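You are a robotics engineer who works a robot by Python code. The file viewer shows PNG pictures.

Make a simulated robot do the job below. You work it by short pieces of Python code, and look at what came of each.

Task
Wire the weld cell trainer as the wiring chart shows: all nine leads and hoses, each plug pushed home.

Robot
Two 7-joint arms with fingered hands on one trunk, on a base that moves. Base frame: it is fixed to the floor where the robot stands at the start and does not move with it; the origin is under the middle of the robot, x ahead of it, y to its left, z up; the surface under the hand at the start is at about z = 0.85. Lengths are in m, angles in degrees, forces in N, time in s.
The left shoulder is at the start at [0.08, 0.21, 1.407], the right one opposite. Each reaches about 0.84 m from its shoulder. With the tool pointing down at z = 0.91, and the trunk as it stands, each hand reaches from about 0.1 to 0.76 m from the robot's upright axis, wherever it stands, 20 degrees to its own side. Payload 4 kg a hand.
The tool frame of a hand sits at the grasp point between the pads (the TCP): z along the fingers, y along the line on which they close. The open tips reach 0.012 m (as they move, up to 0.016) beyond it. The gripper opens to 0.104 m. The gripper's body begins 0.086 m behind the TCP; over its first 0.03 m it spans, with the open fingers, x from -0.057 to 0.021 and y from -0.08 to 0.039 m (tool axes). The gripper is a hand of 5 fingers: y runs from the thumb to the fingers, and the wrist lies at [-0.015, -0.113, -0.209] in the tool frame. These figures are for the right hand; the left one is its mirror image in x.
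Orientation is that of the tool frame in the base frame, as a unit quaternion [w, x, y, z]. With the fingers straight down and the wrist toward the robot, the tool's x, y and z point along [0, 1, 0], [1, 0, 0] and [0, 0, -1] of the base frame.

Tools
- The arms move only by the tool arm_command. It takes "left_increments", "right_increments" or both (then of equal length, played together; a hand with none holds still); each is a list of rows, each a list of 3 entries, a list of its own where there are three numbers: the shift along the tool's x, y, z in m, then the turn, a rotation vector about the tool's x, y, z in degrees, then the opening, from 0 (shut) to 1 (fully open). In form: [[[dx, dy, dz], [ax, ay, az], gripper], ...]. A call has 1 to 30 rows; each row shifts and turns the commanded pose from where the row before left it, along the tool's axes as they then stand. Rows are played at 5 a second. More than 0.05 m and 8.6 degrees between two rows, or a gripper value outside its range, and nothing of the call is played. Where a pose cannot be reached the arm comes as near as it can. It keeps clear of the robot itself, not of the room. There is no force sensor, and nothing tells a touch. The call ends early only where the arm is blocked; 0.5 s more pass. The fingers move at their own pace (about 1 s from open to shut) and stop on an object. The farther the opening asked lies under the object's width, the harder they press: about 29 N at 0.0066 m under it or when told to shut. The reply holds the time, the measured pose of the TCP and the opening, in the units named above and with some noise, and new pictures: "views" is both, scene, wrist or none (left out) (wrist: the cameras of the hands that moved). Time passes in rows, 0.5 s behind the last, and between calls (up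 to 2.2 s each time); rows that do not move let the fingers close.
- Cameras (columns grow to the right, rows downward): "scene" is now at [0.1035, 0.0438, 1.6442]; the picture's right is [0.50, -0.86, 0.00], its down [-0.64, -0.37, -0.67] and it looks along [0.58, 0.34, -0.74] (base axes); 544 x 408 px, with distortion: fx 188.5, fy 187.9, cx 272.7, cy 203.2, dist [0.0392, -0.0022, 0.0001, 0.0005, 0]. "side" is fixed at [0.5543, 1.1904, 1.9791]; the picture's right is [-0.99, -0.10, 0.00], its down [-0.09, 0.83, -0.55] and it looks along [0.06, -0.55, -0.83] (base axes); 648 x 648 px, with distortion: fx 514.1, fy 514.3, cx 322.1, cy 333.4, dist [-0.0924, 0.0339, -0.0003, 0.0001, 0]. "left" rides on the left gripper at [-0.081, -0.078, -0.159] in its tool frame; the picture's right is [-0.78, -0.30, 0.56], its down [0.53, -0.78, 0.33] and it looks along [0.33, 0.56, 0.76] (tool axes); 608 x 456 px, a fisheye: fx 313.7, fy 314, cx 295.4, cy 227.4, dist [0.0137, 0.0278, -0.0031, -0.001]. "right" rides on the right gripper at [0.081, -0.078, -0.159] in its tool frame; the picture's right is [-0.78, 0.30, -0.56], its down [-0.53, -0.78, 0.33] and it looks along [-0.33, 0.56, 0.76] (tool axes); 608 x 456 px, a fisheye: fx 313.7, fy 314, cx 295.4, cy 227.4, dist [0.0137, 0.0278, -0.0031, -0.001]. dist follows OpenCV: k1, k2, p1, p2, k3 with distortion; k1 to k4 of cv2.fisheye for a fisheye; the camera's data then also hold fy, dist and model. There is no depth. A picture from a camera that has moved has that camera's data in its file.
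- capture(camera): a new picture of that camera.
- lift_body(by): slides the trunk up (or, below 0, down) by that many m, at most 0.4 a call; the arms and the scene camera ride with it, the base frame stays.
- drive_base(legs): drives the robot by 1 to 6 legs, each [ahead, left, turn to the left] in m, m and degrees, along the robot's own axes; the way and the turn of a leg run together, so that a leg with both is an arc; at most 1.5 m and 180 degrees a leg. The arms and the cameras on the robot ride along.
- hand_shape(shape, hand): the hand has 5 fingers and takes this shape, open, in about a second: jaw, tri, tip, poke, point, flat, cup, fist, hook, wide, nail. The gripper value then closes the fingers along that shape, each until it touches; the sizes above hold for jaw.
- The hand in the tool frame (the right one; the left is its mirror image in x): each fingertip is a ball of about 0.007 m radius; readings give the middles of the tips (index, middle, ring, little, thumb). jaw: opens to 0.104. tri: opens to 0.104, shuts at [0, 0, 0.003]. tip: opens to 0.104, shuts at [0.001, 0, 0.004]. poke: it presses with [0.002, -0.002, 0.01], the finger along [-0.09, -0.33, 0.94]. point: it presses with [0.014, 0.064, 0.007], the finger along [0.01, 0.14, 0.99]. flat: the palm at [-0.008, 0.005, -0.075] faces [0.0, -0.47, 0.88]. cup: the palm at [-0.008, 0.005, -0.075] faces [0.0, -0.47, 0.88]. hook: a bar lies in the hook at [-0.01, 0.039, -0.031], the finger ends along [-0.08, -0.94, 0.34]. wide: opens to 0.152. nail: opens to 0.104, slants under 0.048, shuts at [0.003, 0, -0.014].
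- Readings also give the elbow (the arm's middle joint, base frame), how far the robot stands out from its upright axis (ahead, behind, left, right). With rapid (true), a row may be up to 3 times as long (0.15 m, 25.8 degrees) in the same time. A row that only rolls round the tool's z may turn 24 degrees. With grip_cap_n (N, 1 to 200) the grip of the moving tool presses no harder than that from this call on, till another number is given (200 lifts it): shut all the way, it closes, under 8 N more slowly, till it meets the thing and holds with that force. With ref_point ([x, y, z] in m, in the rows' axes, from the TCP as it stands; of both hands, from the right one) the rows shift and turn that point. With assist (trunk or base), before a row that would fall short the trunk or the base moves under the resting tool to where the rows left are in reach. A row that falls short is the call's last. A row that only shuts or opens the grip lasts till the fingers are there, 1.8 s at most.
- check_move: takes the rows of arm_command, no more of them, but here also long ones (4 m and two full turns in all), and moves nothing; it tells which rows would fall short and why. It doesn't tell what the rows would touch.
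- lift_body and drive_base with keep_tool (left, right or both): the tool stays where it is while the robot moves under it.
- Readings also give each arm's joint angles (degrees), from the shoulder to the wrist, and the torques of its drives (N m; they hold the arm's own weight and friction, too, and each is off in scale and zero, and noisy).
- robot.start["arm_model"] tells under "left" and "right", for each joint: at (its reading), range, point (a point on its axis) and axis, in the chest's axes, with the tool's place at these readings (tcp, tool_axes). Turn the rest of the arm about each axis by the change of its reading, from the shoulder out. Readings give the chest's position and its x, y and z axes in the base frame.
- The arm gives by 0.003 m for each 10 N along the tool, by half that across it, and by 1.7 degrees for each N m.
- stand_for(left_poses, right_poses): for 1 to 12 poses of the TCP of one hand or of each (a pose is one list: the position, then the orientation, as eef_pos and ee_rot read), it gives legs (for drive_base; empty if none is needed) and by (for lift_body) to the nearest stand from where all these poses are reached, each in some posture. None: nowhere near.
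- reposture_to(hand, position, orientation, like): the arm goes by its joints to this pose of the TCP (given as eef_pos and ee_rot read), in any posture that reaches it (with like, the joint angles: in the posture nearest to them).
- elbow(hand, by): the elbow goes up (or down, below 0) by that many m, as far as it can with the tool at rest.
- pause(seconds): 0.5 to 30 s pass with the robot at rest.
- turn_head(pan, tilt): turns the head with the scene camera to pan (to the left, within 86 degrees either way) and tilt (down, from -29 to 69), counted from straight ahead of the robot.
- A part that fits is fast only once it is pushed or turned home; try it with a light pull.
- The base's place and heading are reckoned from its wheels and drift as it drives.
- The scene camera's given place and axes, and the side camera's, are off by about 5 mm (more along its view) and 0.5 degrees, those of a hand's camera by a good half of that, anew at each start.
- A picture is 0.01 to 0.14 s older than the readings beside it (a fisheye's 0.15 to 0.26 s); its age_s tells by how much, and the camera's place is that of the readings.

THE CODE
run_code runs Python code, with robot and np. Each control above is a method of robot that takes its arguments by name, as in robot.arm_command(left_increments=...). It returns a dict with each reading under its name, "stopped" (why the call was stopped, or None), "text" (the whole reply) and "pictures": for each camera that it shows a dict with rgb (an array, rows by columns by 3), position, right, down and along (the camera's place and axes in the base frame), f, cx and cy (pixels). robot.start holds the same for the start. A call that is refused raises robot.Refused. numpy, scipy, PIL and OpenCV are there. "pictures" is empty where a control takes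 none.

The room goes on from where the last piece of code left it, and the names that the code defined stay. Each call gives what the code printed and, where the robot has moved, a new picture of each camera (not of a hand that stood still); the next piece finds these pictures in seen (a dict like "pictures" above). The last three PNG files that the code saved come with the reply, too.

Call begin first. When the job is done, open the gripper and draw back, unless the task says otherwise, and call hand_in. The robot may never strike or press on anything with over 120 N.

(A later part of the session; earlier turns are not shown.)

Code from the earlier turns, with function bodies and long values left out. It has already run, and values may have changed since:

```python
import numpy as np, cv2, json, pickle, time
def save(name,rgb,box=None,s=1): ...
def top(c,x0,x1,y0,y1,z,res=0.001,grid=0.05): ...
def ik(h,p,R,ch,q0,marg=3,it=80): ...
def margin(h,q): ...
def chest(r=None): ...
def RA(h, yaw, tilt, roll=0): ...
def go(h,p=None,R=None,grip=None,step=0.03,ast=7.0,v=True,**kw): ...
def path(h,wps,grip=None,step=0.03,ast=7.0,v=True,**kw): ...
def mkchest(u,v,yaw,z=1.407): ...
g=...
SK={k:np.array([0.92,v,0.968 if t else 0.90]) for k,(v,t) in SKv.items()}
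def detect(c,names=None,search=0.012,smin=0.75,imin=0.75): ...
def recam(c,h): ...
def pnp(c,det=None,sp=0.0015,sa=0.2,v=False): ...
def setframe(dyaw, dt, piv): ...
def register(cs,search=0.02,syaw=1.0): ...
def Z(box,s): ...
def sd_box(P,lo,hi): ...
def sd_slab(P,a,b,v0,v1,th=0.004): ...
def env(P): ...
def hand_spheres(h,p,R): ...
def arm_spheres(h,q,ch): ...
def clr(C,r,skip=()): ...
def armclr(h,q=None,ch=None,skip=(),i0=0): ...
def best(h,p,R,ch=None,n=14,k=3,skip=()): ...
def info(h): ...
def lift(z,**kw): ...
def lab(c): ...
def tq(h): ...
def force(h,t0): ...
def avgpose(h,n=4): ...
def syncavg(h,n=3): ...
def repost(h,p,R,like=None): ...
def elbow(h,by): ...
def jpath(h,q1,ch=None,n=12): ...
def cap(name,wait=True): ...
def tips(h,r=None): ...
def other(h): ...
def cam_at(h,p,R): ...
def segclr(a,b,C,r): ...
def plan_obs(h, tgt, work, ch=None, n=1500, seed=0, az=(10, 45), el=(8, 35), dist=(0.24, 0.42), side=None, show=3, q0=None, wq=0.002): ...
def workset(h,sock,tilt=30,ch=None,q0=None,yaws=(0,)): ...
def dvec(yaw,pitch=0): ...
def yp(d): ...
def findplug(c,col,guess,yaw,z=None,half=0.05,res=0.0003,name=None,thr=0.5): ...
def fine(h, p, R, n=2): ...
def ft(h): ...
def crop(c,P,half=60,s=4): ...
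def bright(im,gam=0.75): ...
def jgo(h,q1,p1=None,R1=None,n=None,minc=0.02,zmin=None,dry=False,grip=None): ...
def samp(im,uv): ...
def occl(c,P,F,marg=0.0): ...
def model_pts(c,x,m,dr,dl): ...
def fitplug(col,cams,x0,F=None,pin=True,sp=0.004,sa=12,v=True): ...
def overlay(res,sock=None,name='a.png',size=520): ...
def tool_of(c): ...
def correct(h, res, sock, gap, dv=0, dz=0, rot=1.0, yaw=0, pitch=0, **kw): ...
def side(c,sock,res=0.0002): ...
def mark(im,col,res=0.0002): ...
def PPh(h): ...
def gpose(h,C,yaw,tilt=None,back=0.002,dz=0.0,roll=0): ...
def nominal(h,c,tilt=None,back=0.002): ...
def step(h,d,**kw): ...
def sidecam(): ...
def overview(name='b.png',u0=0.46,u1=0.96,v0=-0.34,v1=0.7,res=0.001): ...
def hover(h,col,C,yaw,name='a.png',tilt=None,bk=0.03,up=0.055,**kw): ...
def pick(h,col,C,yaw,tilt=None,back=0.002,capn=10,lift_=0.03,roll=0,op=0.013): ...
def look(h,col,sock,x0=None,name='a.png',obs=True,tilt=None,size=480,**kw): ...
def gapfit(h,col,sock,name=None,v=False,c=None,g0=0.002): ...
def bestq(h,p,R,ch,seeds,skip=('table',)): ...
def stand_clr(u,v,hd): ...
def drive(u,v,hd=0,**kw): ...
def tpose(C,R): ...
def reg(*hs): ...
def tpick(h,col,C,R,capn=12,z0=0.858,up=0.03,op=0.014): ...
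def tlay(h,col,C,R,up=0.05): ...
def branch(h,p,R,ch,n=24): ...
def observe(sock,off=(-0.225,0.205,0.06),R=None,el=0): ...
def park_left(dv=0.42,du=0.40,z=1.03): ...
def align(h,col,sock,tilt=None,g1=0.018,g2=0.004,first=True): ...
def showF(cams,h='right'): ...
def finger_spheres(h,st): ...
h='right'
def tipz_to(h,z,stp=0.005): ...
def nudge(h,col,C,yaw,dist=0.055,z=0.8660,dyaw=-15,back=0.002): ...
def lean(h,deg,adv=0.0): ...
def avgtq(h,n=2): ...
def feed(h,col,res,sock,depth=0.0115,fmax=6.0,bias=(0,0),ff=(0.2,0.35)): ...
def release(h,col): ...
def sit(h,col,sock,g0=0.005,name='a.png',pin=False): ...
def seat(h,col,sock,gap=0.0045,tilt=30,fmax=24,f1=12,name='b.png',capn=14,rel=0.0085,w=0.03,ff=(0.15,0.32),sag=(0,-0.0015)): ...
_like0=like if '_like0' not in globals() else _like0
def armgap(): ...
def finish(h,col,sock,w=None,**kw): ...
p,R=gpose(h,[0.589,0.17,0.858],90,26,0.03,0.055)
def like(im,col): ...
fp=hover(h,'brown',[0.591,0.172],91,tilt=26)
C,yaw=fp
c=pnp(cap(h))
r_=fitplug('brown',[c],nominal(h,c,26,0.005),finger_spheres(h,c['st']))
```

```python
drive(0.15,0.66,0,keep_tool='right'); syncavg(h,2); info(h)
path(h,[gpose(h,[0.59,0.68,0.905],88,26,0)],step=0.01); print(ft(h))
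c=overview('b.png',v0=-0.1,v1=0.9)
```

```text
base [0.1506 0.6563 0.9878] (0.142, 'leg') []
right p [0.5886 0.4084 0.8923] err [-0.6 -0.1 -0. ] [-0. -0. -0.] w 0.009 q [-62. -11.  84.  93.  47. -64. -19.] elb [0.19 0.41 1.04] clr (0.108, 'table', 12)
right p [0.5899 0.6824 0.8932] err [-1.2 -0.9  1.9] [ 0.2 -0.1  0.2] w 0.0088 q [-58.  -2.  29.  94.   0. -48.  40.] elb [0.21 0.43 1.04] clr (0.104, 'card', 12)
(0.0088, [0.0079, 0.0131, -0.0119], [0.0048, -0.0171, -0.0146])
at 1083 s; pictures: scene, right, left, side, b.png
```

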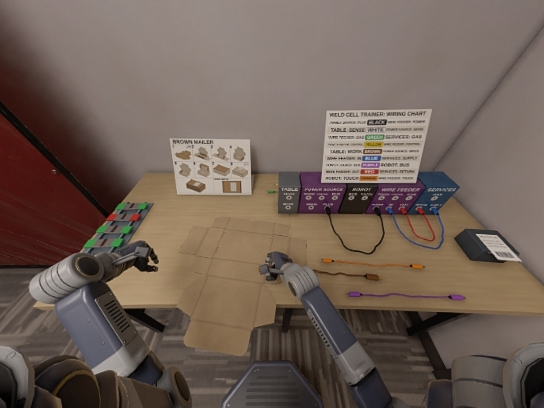

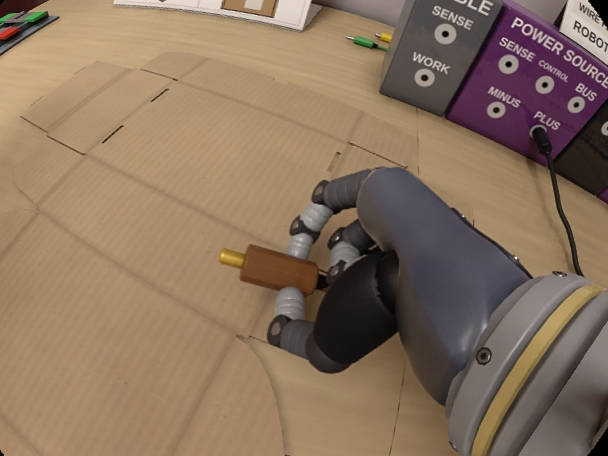

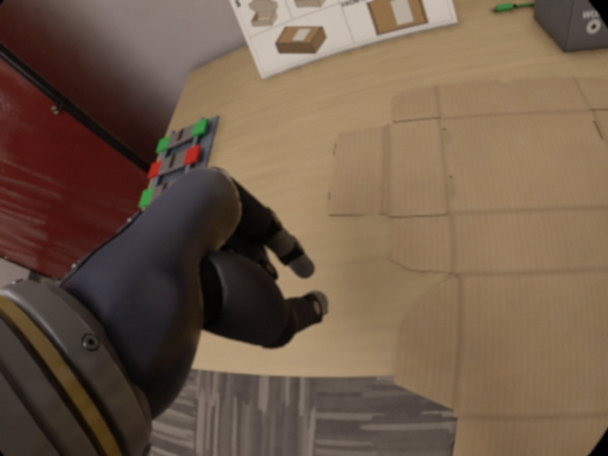

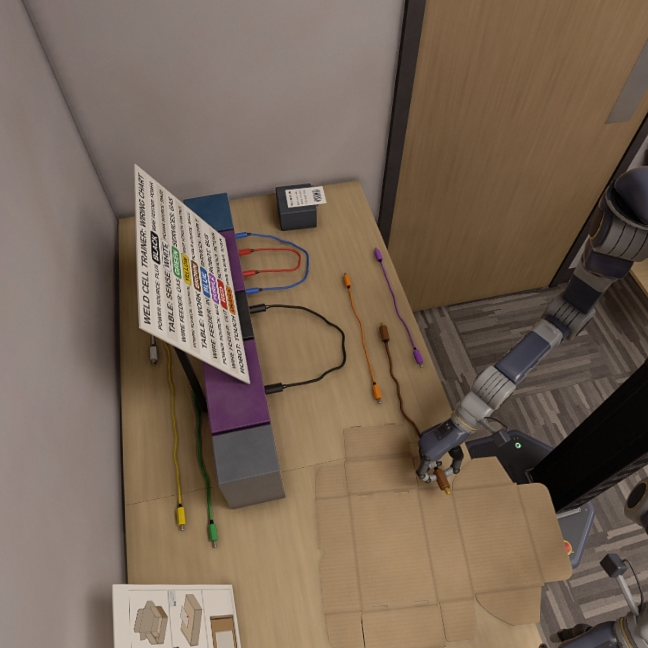

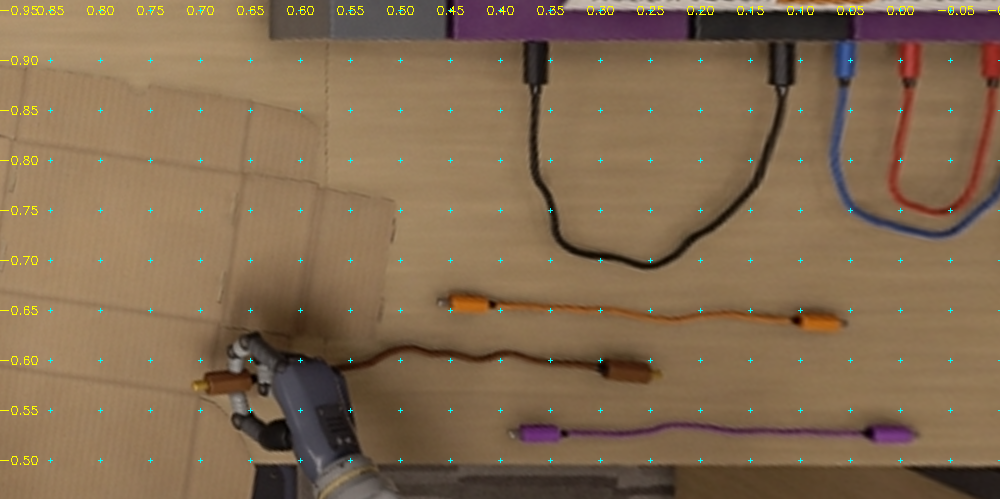

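```python
drive(0.24,0.80,0,keep_tool='right'); reg(); syncavg(h,2); print(ft(h))
wps=[gpose(h,[0.66,0.68,0.93],60,26,0),gpose(h,[0.74,0.64,0.935],28,26,0),gpose(h,[0.80,0.60,0.92],8,26,0),gpose(h,SK['T.work']+[-0.072,0,0],0,26,0)]
path(h,wps,step=0.012,ast=4); print(ft(h))
observe('T.work',el=6)
c=pnp(cap(h)); g.inhand=None
res=look(h,'brown','T.work',x0=nominal(h,c,26,0.007))
```

```text
base [0.2421 0.8059 0.9878] (0.091, 'leg') []
register n [6] shift mm [ 0.5 -8.4 -1.6] yaw -0.28 rms 0.12
register n [6] shift mm [ 0.2 -0.4 -0.3] yaw -0.17 rms 0.08
base [0.247  0.8022 0.5453]
(0.0091, [0.0088, 0.012, -0.0104], [0.007, -0.0168, -0.0139])
right p [0.8531 0.5827 0.886 ] err [ 1.8  0.7 -0.3] [-0.   0.1  0. ] w 0.0092 q [-24.  30.  19.  57. -52. -72. 116.] elb [0.45 0.65 1.07] clr (0.054, 'boxes', 15)
(0.0092, [0.0088, 0.012, -0.0104], [0.007, -0.0168, -0.0139])
way: clearance (0.073, 'table', 1) to other arm 0.045 lowest 0.981
left p [0.6949 0.7821 0.981 ] err [-0.1  1.5 -0.1] [-0.1  0.  -0.1] w 0.0087 q [ -9.  18.  11.  72.  59. -97.  95.] elb [0.4  1.   1.05] clr (0.12, 'table', 12)
fit C [0.8608 0.584  0.9039] yaw 2.8 pitch 10.6 sd [0.3 0.1 0.2] [0.4 0.6] n [(30, 5), (21, 5)] dr,dl [-0.1  0.1 -0.2  0.3] rms 0.58
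  tip-socket mm [-24.8   2.6  10.3] in hand [12.4 -2.2  2.7] [ 0.964 -0.045  0.263] w 0.0092 rings [4, 1]
at 1100 s; pictures: scene, right, left, side, a.png
```

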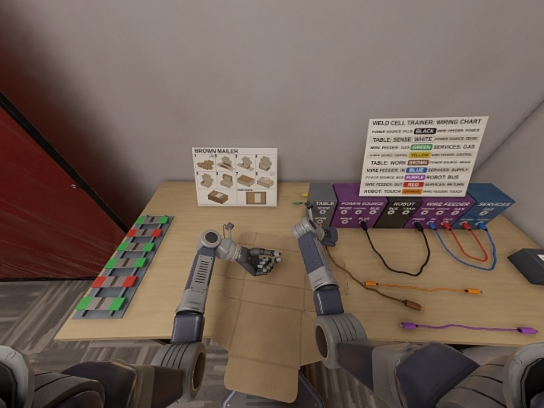

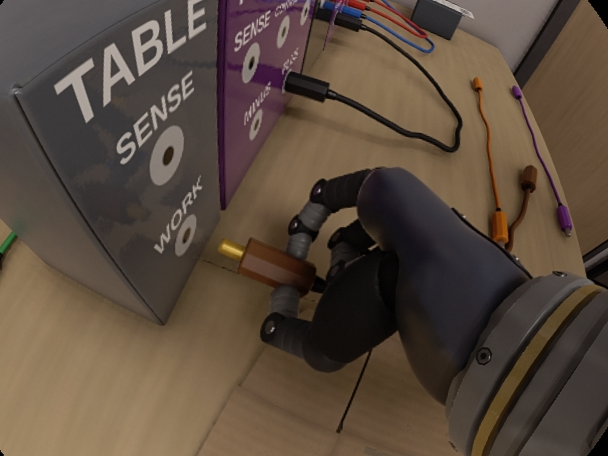

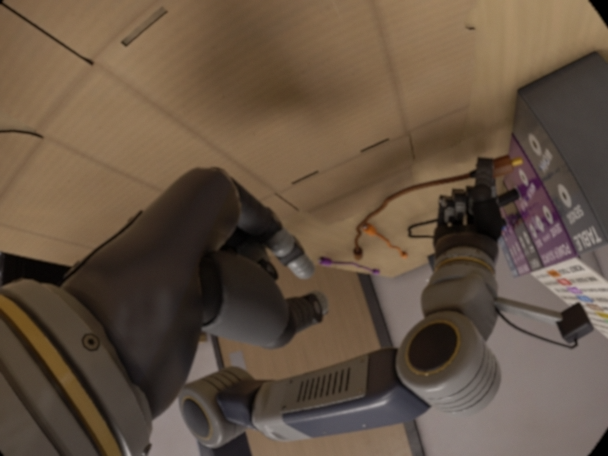

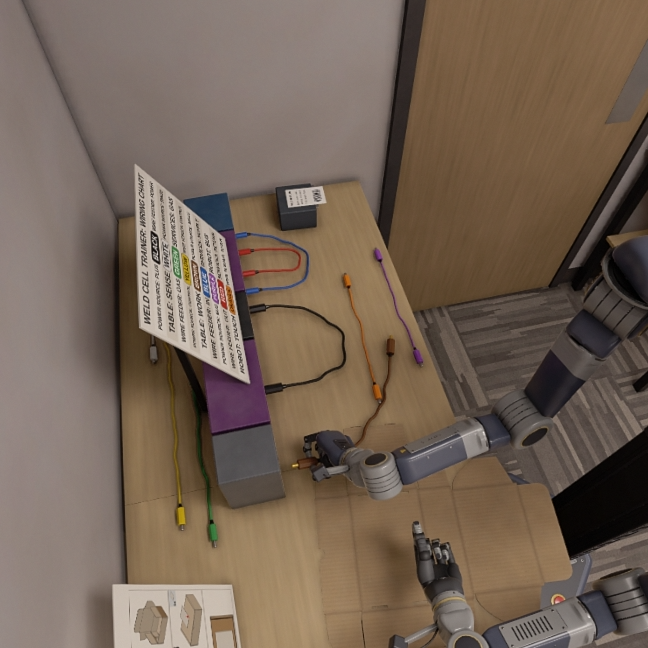

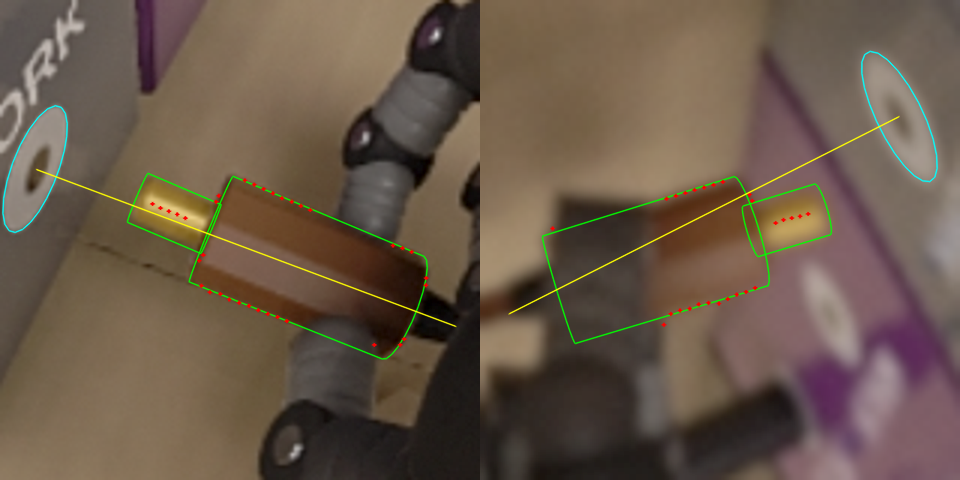

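```python
correct(h,res,'T.work',0.020,rot=1.0,v=False); res=look(h,'brown','T.work',name=None)
correct(h,res,'T.work',0.012,rot=0.9,v=False); res=look(h,'brown','T.work',name='a.png'); info(h)
if abs(res['x'][3])<3 and abs(res['x'][4])<3.5:
    d=feed(h,'brown',res,'T.work')
    res2=look(h,'brown','T.work',name='b.png',pin=False); info(h)
```

```text
correct: turn 11.0 shift [ 1.1 -0.5 -1.9]
fit C [0.8644 0.582  0.899 ] yaw 0.2 pitch 0.8 sd [0.2 0.1 0.2] [0.4 0.6] n [(29, 5), (25, 1)] dr,dl [-0.2  0.3 -0.4  0.2] rms 0.49
  tip-socket mm [-20.6  -0.9  -0.5] in hand [12.1 -1.8  3.8] [ 0.967 -0.047  0.251] w 0.0092 rings [2, 1]
correct: turn 0.8 shift [8.5 1.  1.1]
fit C [0.874  0.5829 0.9   ] yaw 0.5 pitch -0.0 sd [0.1 0.1 0.2] [0.4 0.5] n [(30, 5), (24, 4)] dr,dl [-0.2  0.3 -0.4  0.1] rms 0.63
  tip-socket mm [-11.    0.2  -0. ] in hand [12.2 -1.7  3.6] [ 0.967 -0.059  0.248] w 0.0092 rings [1, 1]
right p [0.8628 0.582  0.8853] err [ 1.9 -0.6 -0.2] [-0.   0.3  0. ] w 0.0092 q [-20.  42.  19.  42. -53. -79. 112.] elb [0.5  0.66 1.1 ] clr (0.021, 'boxes', 15)
feed [(-5.9, 1.2, -0.2, 0.0), (-5.7, -2.5, -0.3, 0.0), (-3.3, 0.1, -0.3, 0.0), (-0.6, 0.1, 1.3, 0.0), (0.0, 0.7, -1.1, 0.0), (-0.7, -0.7, 0.7, 0.0), (2.9, 1.2, 0.4, -0.5), (3.4, 0.5, -0.9, 1.9), (3.5, 0.3, -0.3, 2.1), (3.7, 0.3, 0.8, 3.6), (7.0, -0.6, 0.9, 2.3), (7.8, 1.5, 0.5, 2.7), (8.4, 1.6, 0.5, 4.8), (9.5, 0.8, 0.8, 6.0), (9.8, 1.0, 1.8, 7.5)] 0.0094
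fit C [0.8929 0.5832 0.9015] yaw 1.3 pitch -2.1 sd [0.2 0.1 0.2] [0.6 0.8] n [(28, 0), (19, 0)] dr,dl [-0.6  0.5 -0.2  0. ] rms 0.81
  tip-socket mm [7.9 1.  0.2] in hand [10.2 -1.2  3.8] [ 0.958 -0.078  0.276] w 0.0094 rings [0, 1]
right p [0.8836 0.5828 0.8875] err [-4.9 -2.3 -1.9] [-0.   0.6 -0.4] w 0.0094 q [-17.  49.  18.  31. -54. -77. 115.] elb [0.53 0.66 1.13] clr (0.02, 'boxes', 15)
at 1124 s; pictures: scene, right, side, a.png, b.png
```

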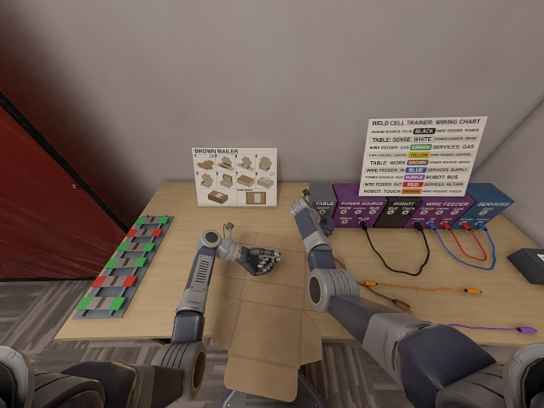

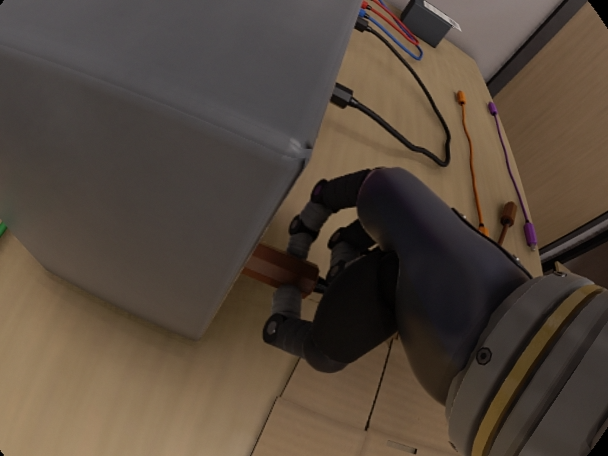

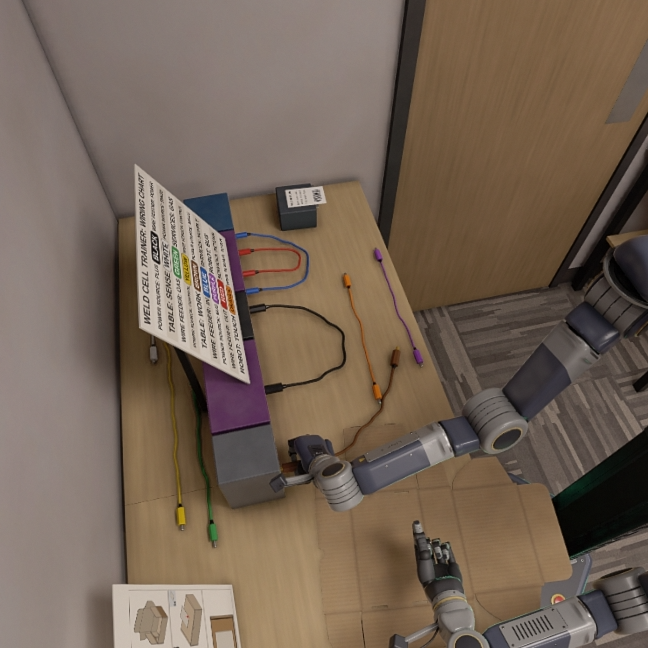

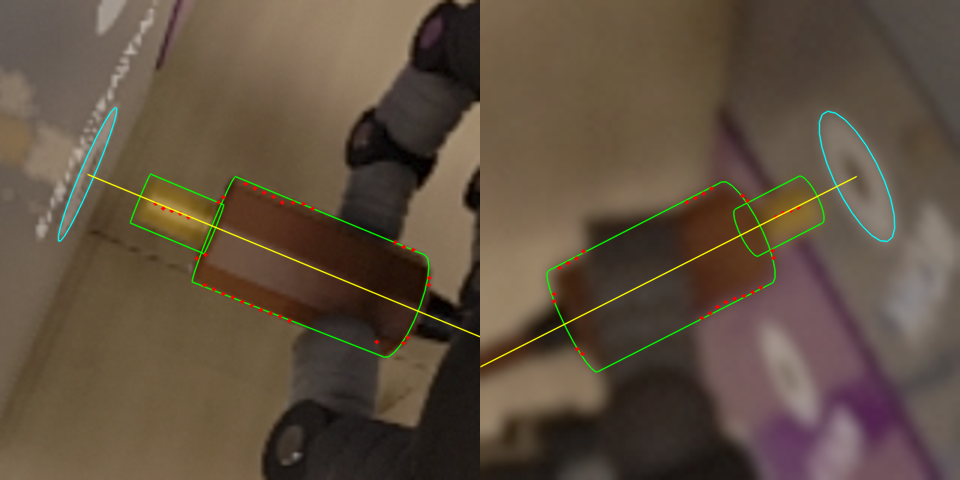

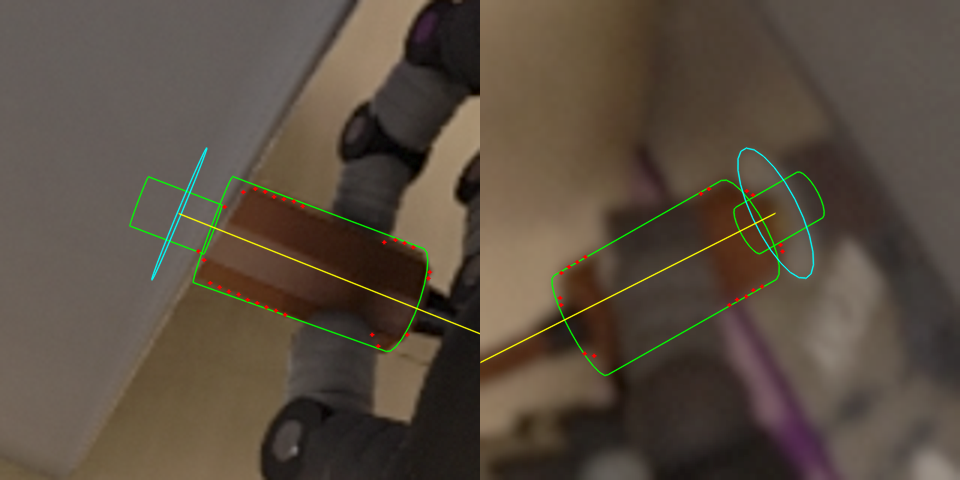

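```python
step(h,[0.002,0,0],check=False,tol=0.02); finish(h,'brown','T.work')
```

```text
fit C [0.8936 0.5834 0.899 ] yaw -1.0 pitch 1.2 sd [0.2 0.1 0.1] [0.4 0.5] n [(46, 0), (46, 0)] dr,dl [-0.2  1.5 -0.5 -0.5] rms 0.4
  front [-6.4  0.1 -0.6] tail [-46.4   0.8  -1.4]
push dp [ 2.6 -1.4  1.1] cmd [8.  0.7 1.5] F [5.3 1.1 5.3] gap 6.4
push dp [ 2.2 -2.7  0.5] cmd [10.   1.   2.2] F [7.6 1.7 6.8] gap 4.4
push dp [ 6.7 -1.4  1.7] cmd [12.   1.3  2.8] F [6.  1.7 5.1] gap 0.4
push dp [ 6.9 -1.6  1.7] cmd [14.   1.4  2.9] F [7.6 2.1 6.4] gap 0.2
push dp [ 7.  -1.6  1.6] cmd [16.   1.4  3.1] F [9.9 1.6 6.6] gap 0.3
end dp [ 7.  -1.8  1.6] cmd [18.   1.4  3.1] F [11.6  1.8  8.3] gap 0.3 w 0.0033 0.0047
gap pushed 0.3 after 1.0
at 1151 s; pictures: scene, right, side, a.png, b.png
```

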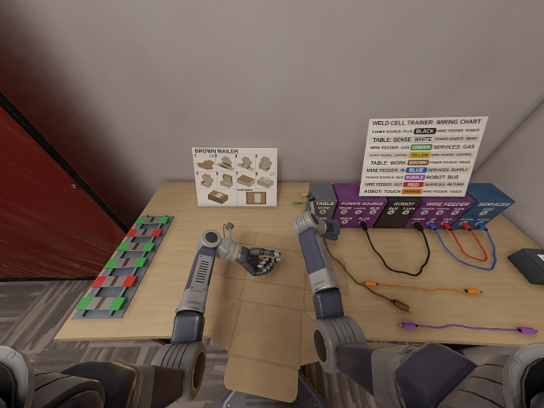

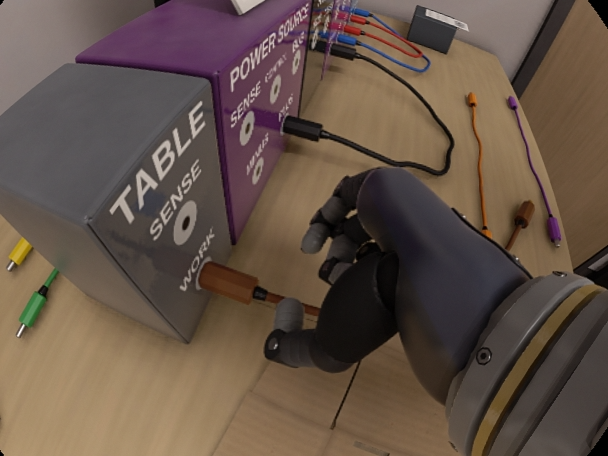

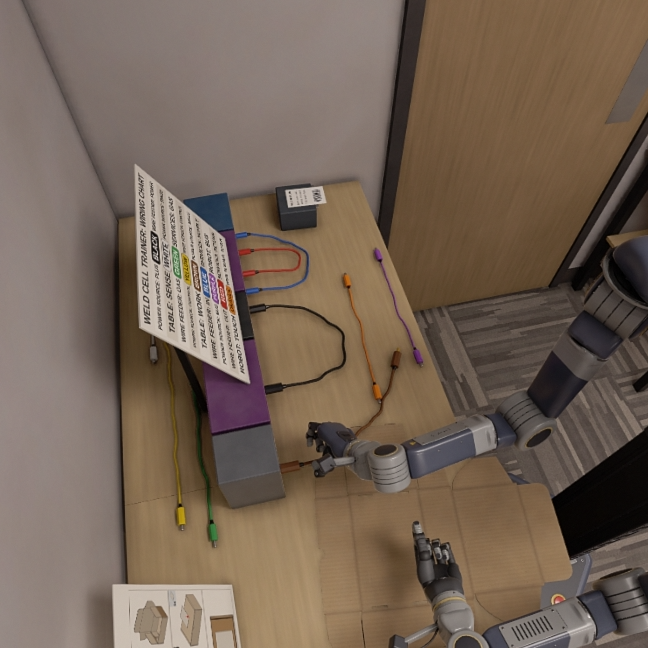

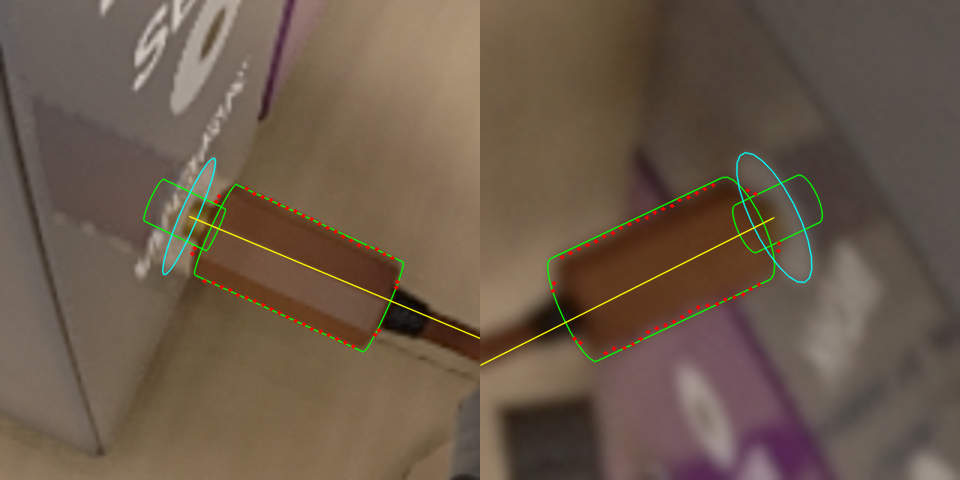

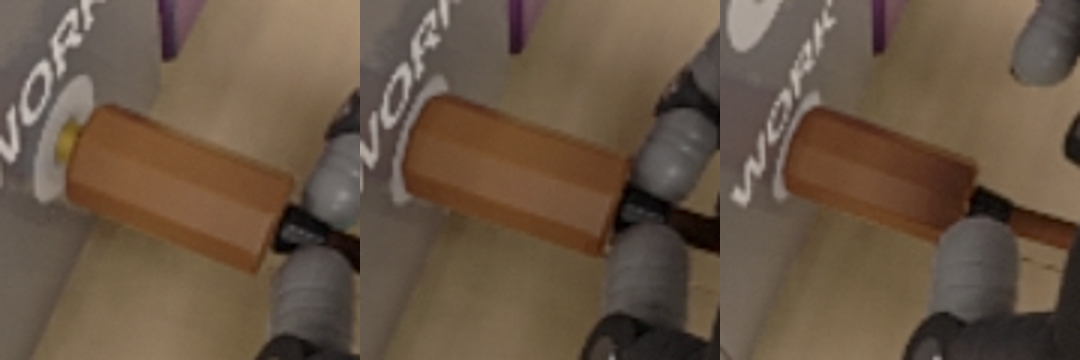

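```python
go(h,g.cmd[h][0]+[-0.04,0,0.07],v=False); park_left(dv=0.40); go(h,[0.74,0.60,1.04],RA(h,0,20),v=False)
c=overview('b.png',v0=-0.1,v1=0.9)
p,R=gpose(h,[0.585,0.355,0.86],-115,26,0.005)
for (bu,bv,hd) in [(0.22,0.75,20),(0.18,0.75,20),(0.22,0.80,30),(0.18,0.78,30),(0.15,0.75,35)]:
    print(bu,bv,hd,stand_clr(bu,bv,hd),branch(h,p,R,mkchest(bu,bv,hd,1.30)).get('norm+'))
```

```text
way: clearance (0.13, 'card', 23) to other arm 0.126 lowest 1.025
left p [0.6405 1.207  1.0295] err [-2.7  1.  -0.5] [ 0.  -0.2  0.1] w 0.0087 q [ 33.  13.  15. 113.  21. -95. -18.] elb [0.37 1.03 1.04] clr (0.127, 'card', 23)
0.22 0.75 20 (0.104, 'leg') (6, [10.0, 65.0, 114.0, 64.0, -116.0, -81.0, 166.0], [0.63, 0.64, 1.18])
0.18 0.75 20 (0.14, 'leg') (3, [14.0, 45.0, 70.0, 53.0, -76.0, -106.0, 169.0], [0.53, 0.62, 1.08])
0.22 0.8 30 (0.113, 'leg') (14, [32.0, 60.0, 104.0, 59.0, -112.0, -81.0, 158.0], [0.66, 0.67, 1.15])
0.18 0.78 30 (0.146, 'leg') (6, [32.0, 64.0, 109.0, 53.0, -119.0, -83.0, 166.0], [0.63, 0.64, 1.17])
0.15 0.75 35 (0.162, 'leg') (3, [36.0, 65.0, 110.0, 50.0, -120.0, -85.0, 169.0], [0.61, 0.63, 1.18])
at 1159 s; pictures: scene, right, left, side, b.png
```

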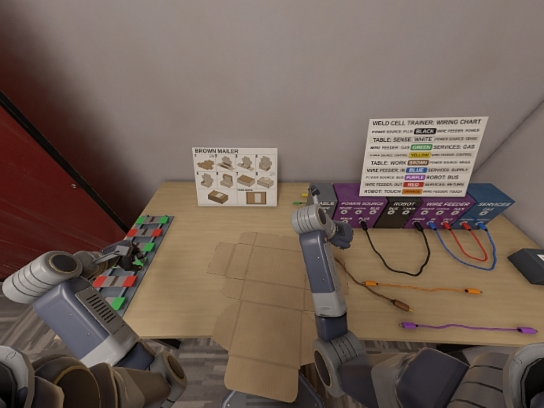

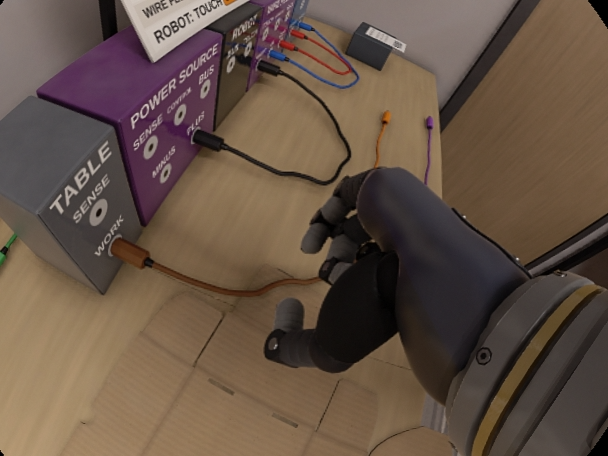

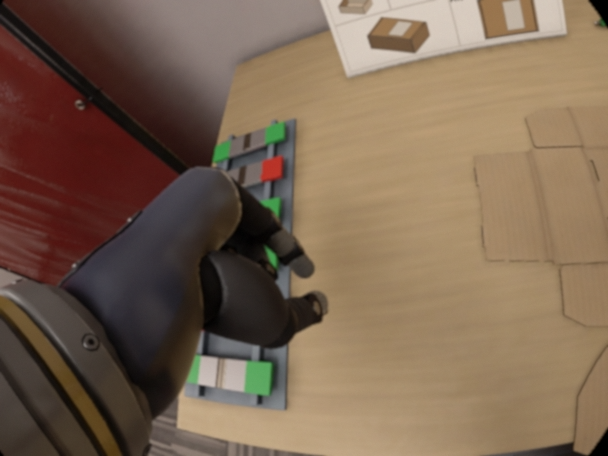

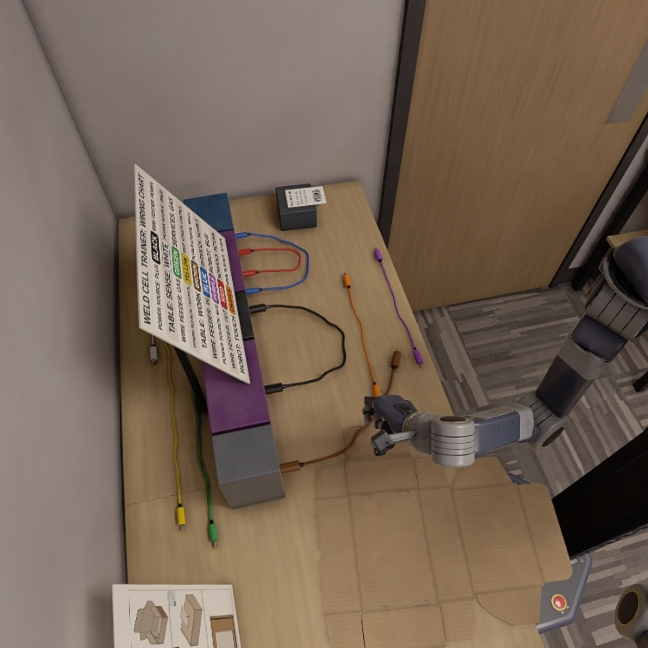

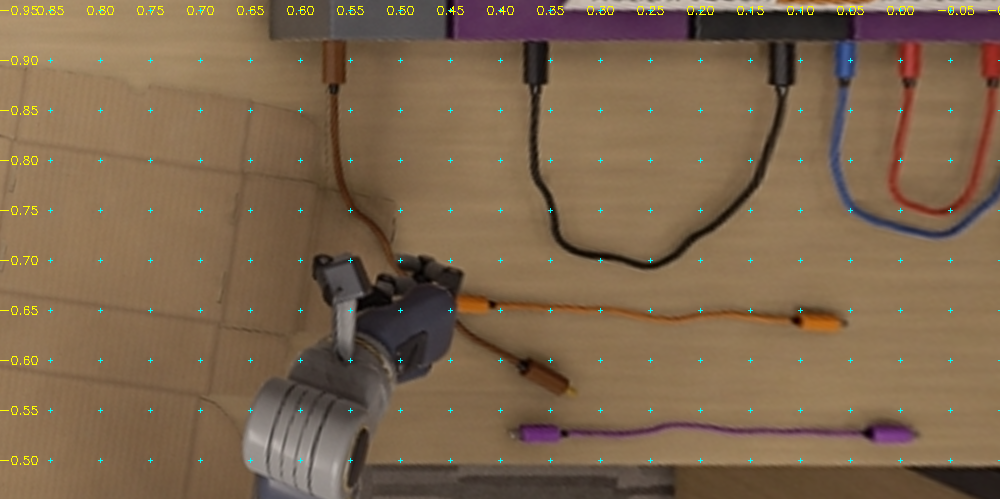

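```python
def find_stand(h,p,R,q0,us,vs,hds,zs,top_=8):
    out=[]
    for bu in us:
      for bv in vs:
        for hd in hds:
            sc=stand_clr(bu,bv,hd)
            if sc[0]<0.03: continue
            for z in zs:
                ch=mkchest(bu,bv,hd,z); bestm=None
                for qq in q0:
                    for mg in (25,15,6):
                        q,e=ik(h,p,R,ch,qq,marg=mg,it=40)
                        if e<1e-3:
                            if bestm is None or margin(h,q)>bestm[0]: bestm=(margin(h,q),q)
                            break
                if bestm: out.append((round(bestm[0]),bu,bv,hd,z,bestm[1].round(0),armclr(h,bestm[1],ch,i0=12),sc))
    out.sort(key=lambda o:-o[0])
    for o in out[:top_]: print(o)
    return out
p,R=gpose(h,[0.584,0.355,0.86],-120,26,0.005)
o=find_stand(h,p,R,[[20,50,89,62,-95,-88,151]],[0.24,0.28],[0.72,0.78,0.84],[25,35,45],[1.26,1.30],14)
```

```text
(29, 0.28, 0.84, 45, 1.26, array([ 64.,  53.,  83.,  63., -97., -86., 142.]), (0.062, 'table', 12), (0.04, 'card'))
(27, 0.28, 0.78, 45, 1.26, array([ 49.,  49.,  89.,  76., -93., -88., 140.]), (0.062, 'table', 12), (0.054, 'card'))
(26, 0.28, 0.78, 45, 1.3, array([ 51.,  46.,  90.,  69., -92., -86., 146.]), (0.062, 'table', 12), (0.054, 'card'))
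(26, 0.28, 0.84, 35, 1.26, array([ 46.,  52.,  86.,  67., -96., -89., 144.]), (0.062, 'table', 12), (0.057, 'card'))
(25, 0.24, 0.78, 45, 1.26, array([ 50.,  53.,  89.,  69., -97., -90., 146.]), (0.062, 'table', 12), (0.085, 'leg'))
(25, 0.28, 0.78, 35, 1.26, array([ 31.,  50.,  93.,  78., -94., -90., 144.]), (0.062, 'table', 12), (0.042, 'leg'))
(25, 0.28, 0.84, 25, 1.26, array([ 29.,  54.,  90.,  69., -98., -90., 147.]), (0.062, 'table', 12), (0.074, 'card'))
(25, 0.28, 0.84, 45, 1.3, array([ 67.,  47.,  78.,  56., -91., -86., 147.]), (0.062, 'table', 12), (0.04, 'card'))
(24, 0.24, 0.84, 45, 1.26, array([  65.,   55.,   82.,   55., -100.,  -89.,  148.]), (0.062, 'table', 12), (0.08, 'card'))
(23, 0.28, 0.78, 35, 1.3, array([ 33.,  46.,  94.,  72., -91., -88., 149.]), (0.062, 'table', 12), (0.042, 'leg'))
(23, 0.28, 0.84, 35, 1.3, array([ 48.,  49.,  87.,  60., -95., -86., 149.]), (0.062, 'table', 12), (0.057, 'card'))
(22, 0.24, 0.72, 45, 1.26, array([ 36.,  50.,  93.,  79., -93., -93., 147.]), (0.062, 'table', 12), (0.053, 'leg'))
(22, 0.24, 0.78, 35, 1.26, array([ 33.,  52.,  90.,  71., -96., -93., 149.]), (0.062, 'table', 12), (0.079, 'leg'))
(22, 0.24, 0.84, 35, 1.26, array([ 47.,  55.,  85.,  59., -99., -91., 150.]), (0.062, 'table', 12), (0.097, 'card'))
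at 1159 s; pictures: none, as the robot has not moved
```

```python
park_left(dv=0.30,du=0.38,z=1.09); go(h,[0.68,0.55,1.08],RA(h,0,20),v=False)
drive(0.275,0.79,35); lift(1.28); reg(); info(h)
ph,Rh=gpose(h,[0.584,0.355,0.858],-120,26,0.03,0.07)
q,e=ik(h,ph,Rh,chest(),[33,50,93,78,-94,-90,144],marg=20); print(q.round(0),e)
jgo(h,q,ph,Rh,zmin=0.97)
fp=hover(h,'brown',[0.584,0.355],-120,tilt=26)
c=pnp(cap(h)); save('b.png',top(c,0.49,0.72,0.24,0.50,0.856,0.0005))
```

```text
way: clearance (0.125, 'card', 23) to other arm 0.218 lowest 1.063
left p [0.623  1.1064 1.0912] err [-1.1  0.6  1.2] [0.2 0.1 0.2] w 0.0087 q [  22.   11.    8.  132.   13. -108.    1.] elb [0.36 1.02 1.04] clr (0.124, 'card', 23)
base [ 0.2727  0.7876 35.2453] (0.052, 'leg') []
chest [0.2761 0.7905 1.2791] []
register n [3] shift mm [ -8.5 -11.6   0.1] yaw -0.56 rms 8.17
register n [2] shift mm [-0.9 -0.9  0.1] yaw -0.21 rms 0.14
base [ 0.2705  0.7838 34.4733]
right p [0.7759 0.8223 1.0197] err [ 0.4 -0.9 -1.9] [-0.  0.  0.] w 0.0317 q [ -31.   19.   19.  116.  -52. -112.   80.] elb [0.49 0.73 0.99] clr (0.072, 'card', 23)
[ 27.  55.  91.  84. -99. -95. 141.] 4.913857355107752e-06
way: clearance (0.043, 'table', 29) to other arm 0.263 lowest 0.914
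right p [0.5957 0.3771 0.9143] err [-0.8 -1.5  0. ] [0.1 0.3 0. ] w 0.0317 q [  28.   48.   82.   83.  -91. -102.  140.] elb [0.68 0.7  1.08] clr (0.114, 'boxes', 14)
right p [0.5982 0.3762 0.9005] err [ 1.8 -2.4  1.2] [-0.   0.3  0.1] w 0.0341 q [  28.   48.   84.   81.  -90. -100.  142.] elb [0.67 0.7  1.07] clr (0.11, 'boxes', 14)
no plug found [np.float64(0.23), np.float64(0.22)]
at 1173 s; pictures: scene, right, left, side, a.png, b.png
```

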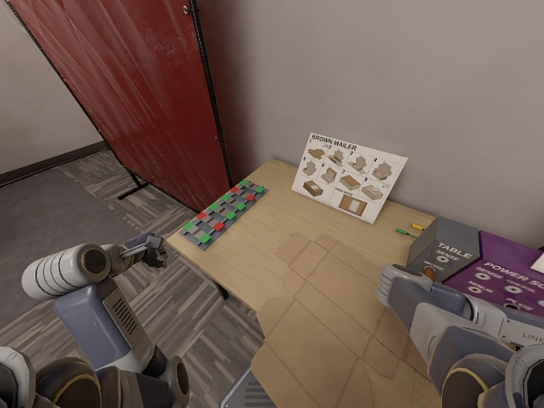

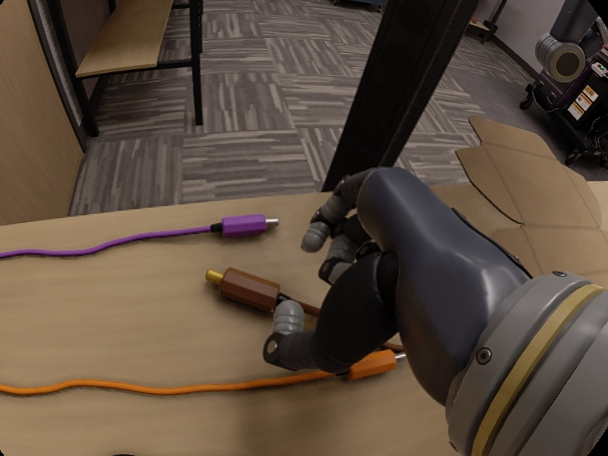

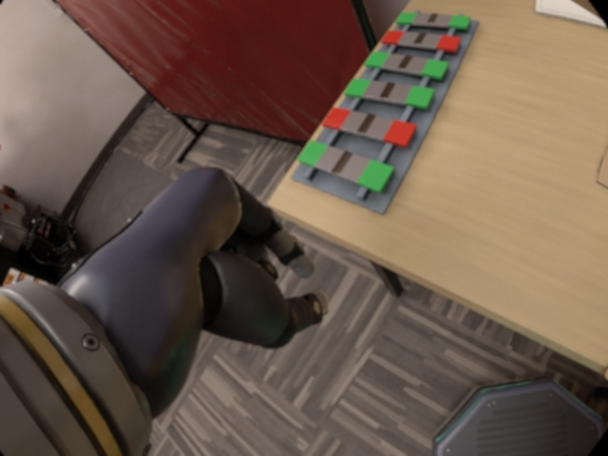

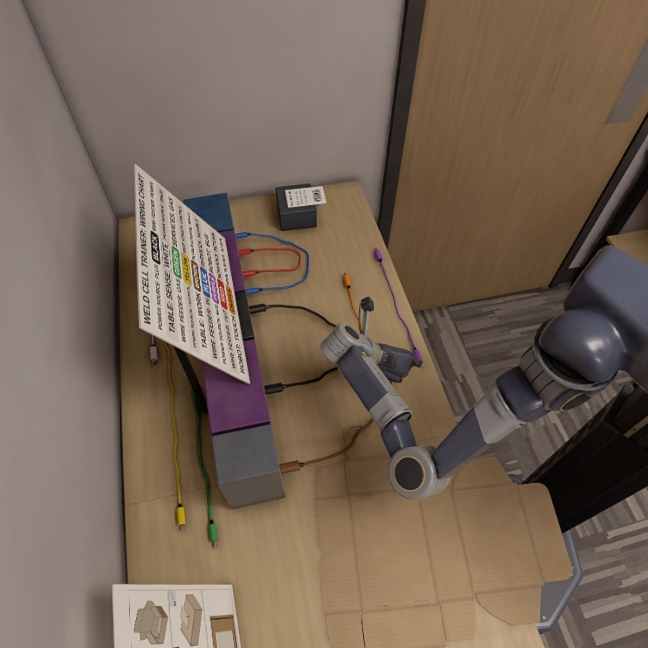

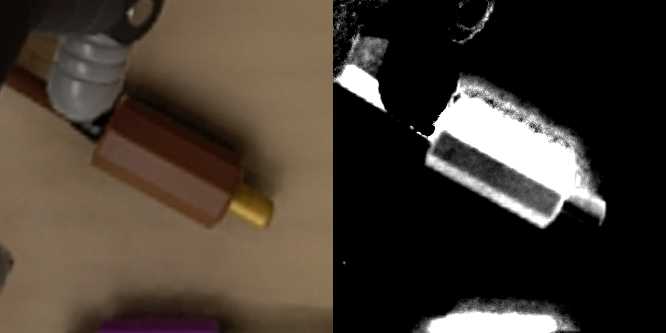

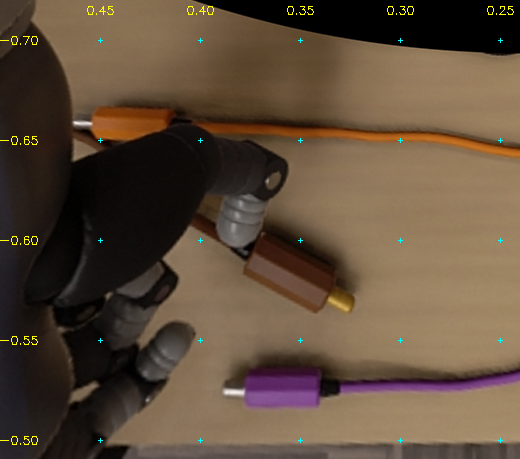

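```python
g.off=np.zeros(3)
pick(h,'brown',[0.5855,0.3543,0.8597],-119.4,tilt=26,back=0.005,capn=12,op=0.011)
c=cap(h); r_=fitplug('brown',[c],nominal(h,c,26,0.005),finger_spheres(h,c['st'])); overlay(r_,None,'a.png')
```

```text
dz 0.001 tips z [0.8594 0.8606] F [ 0.4 -0.  -3.8]
held (0.0138, [0.0033, 0.0131, -0.0145], [0.0028, -0.016, -0.015])
right p [0.5846 0.3562 0.8747] err [-0.9 -0.  -1.3] [ 0.1 -0.1 -0.2] w 0.0133 q [ 33.  46.  84.  77. -88. -96. 142.] elb [0.67 0.68 1.07] clr (0.091, 'table', 12)
lifted (0.0133, [0.0033, 0.0131, -0.0145], [0.0028, -0.016, -0.015])
fit C [0.5842 0.3512 0.8915] yaw -121.2 pitch -1.1 sd [1.4 0.7 3.2] [2.1 4.3] n [(31, 1)] dr,dl [-0.1  1.1] rms 0.36
at 1183 s; pictures: scene, right, side, a.png
```

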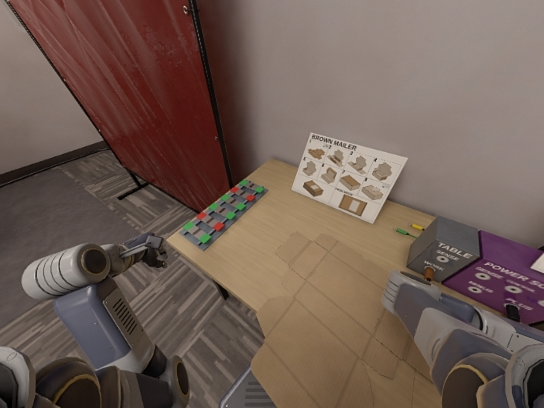

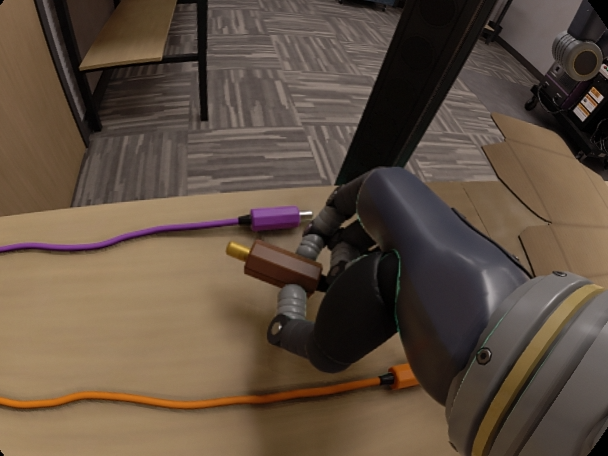

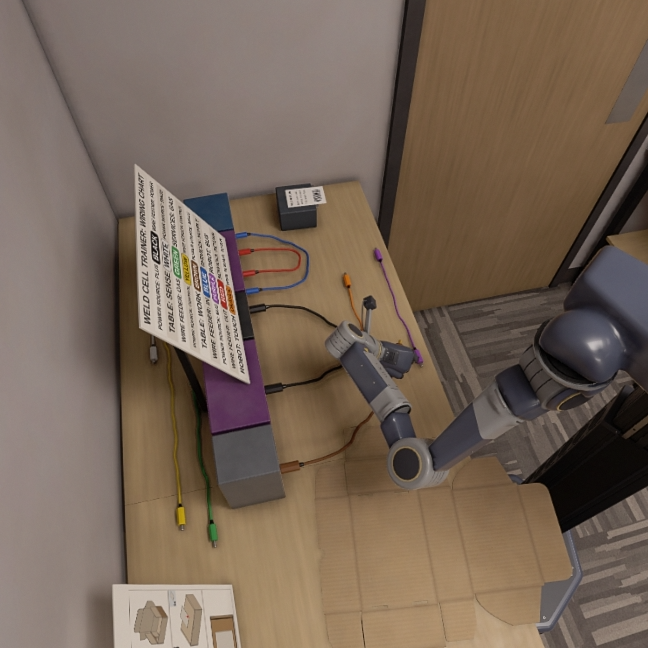

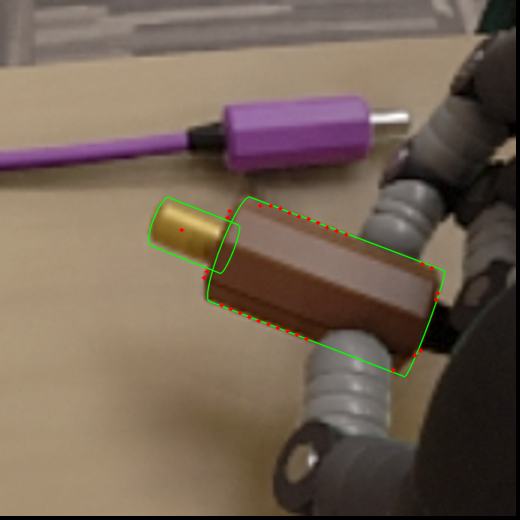

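```python
wps=[gpose(h,[0.59,0.36,0.94],-115,26,0),gpose(h,[0.63,0.38,0.955],-90,26,0),gpose(h,[0.70,0.42,0.95],-52,26,0),gpose(h,[0.78,0.46,0.93],-12,26,0)]
path(h,wps,step=0.012,ast=4); print(ft(h))
lift(1.34,keep_tool='right'); drive(0.245,0.72,0,keep_tool='right'); reg(); syncavg(h,2); info(h)
path(h,[gpose(h,SK['P.minus']+[-0.072,0,0],0,26,0)],step=0.01,ast=4)
observe('P.minus',el=14)
c=pnp(cap(h)); g.inhand=None
res=look(h,'brown','P.minus',x0=nominal(h,c,26,0.006))
```

```text
right p [0.7817 0.4583 0.9151] err [-1.3 -0.1 -1.2] [-0.  -0.2  0.1] w 0.013 q [-36.  20. 100. 110. -46. -69.  77.] elb [0.47 0.76 1.  ] clr (0.081, 'card', 23)
(0.013, [0.0026, 0.0143, -0.0121], [0.0025, -0.0159, -0.0152])
chest [0.2746 0.7862 1.3375] []
base [ 0.2489  0.7231 -0.3267] (0.048, 'leg') []
register n [6] shift mm [ 7.2 12.1  2. ] yaw 0.73 rms 9.39
register n [6] shift mm [ 0.6 -0.  -0. ] yaw 0.18 rms 0.04
base [0.2493 0.7246 0.5795]
right p [0.7848 0.4671 0.9153] err [0. 0. 0.] [-0. -0. -0.] w 0.0132 q [-58.  40.  81.  76. -80. -63. 107.] elb [0.41 0.69 1.11] clr (0.108, 'boxes', 15)
right p [0.8514 0.4666 0.8857] err [ 0.  -0.4 -0.6] [-0.1  0.2  0. ] w 0.0134 q [-43.  42.  73.  60. -80. -52. 102.] elb [0.46 0.66 1.11] clr (0.049, 'boxes', 15)
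way: clearance (0.107, 'table', 1) to other arm 0.021 lowest 1.008
left p [0.6957 0.6533 1.0069] err [ 0.7  0.9 -0.9] [0.2 0.1 0. ] w 0.0087 q [-18.  20.   8.  79.  52. -94. 109.] elb [0.41 0.91 1.05] clr (0.135, 'card', 23)
fit C [0.8554 0.4674 0.8991] yaw -1.8 pitch 1.8 sd [2.1 0.  0.2] [0.5 0.8] n [(30, 5), (23, 5)] dr,dl [-0.   2.2 -0.7  1. ] rms 0.65
  tip-socket mm [-29.6  -1.7   0.1] in hand [ 6.5 -0.1  3.4] [0.913 0.031 0.407] w 0.0134 rings [5, 2]
at 1207 s; pictures: scene, right, left, side, a.png
```

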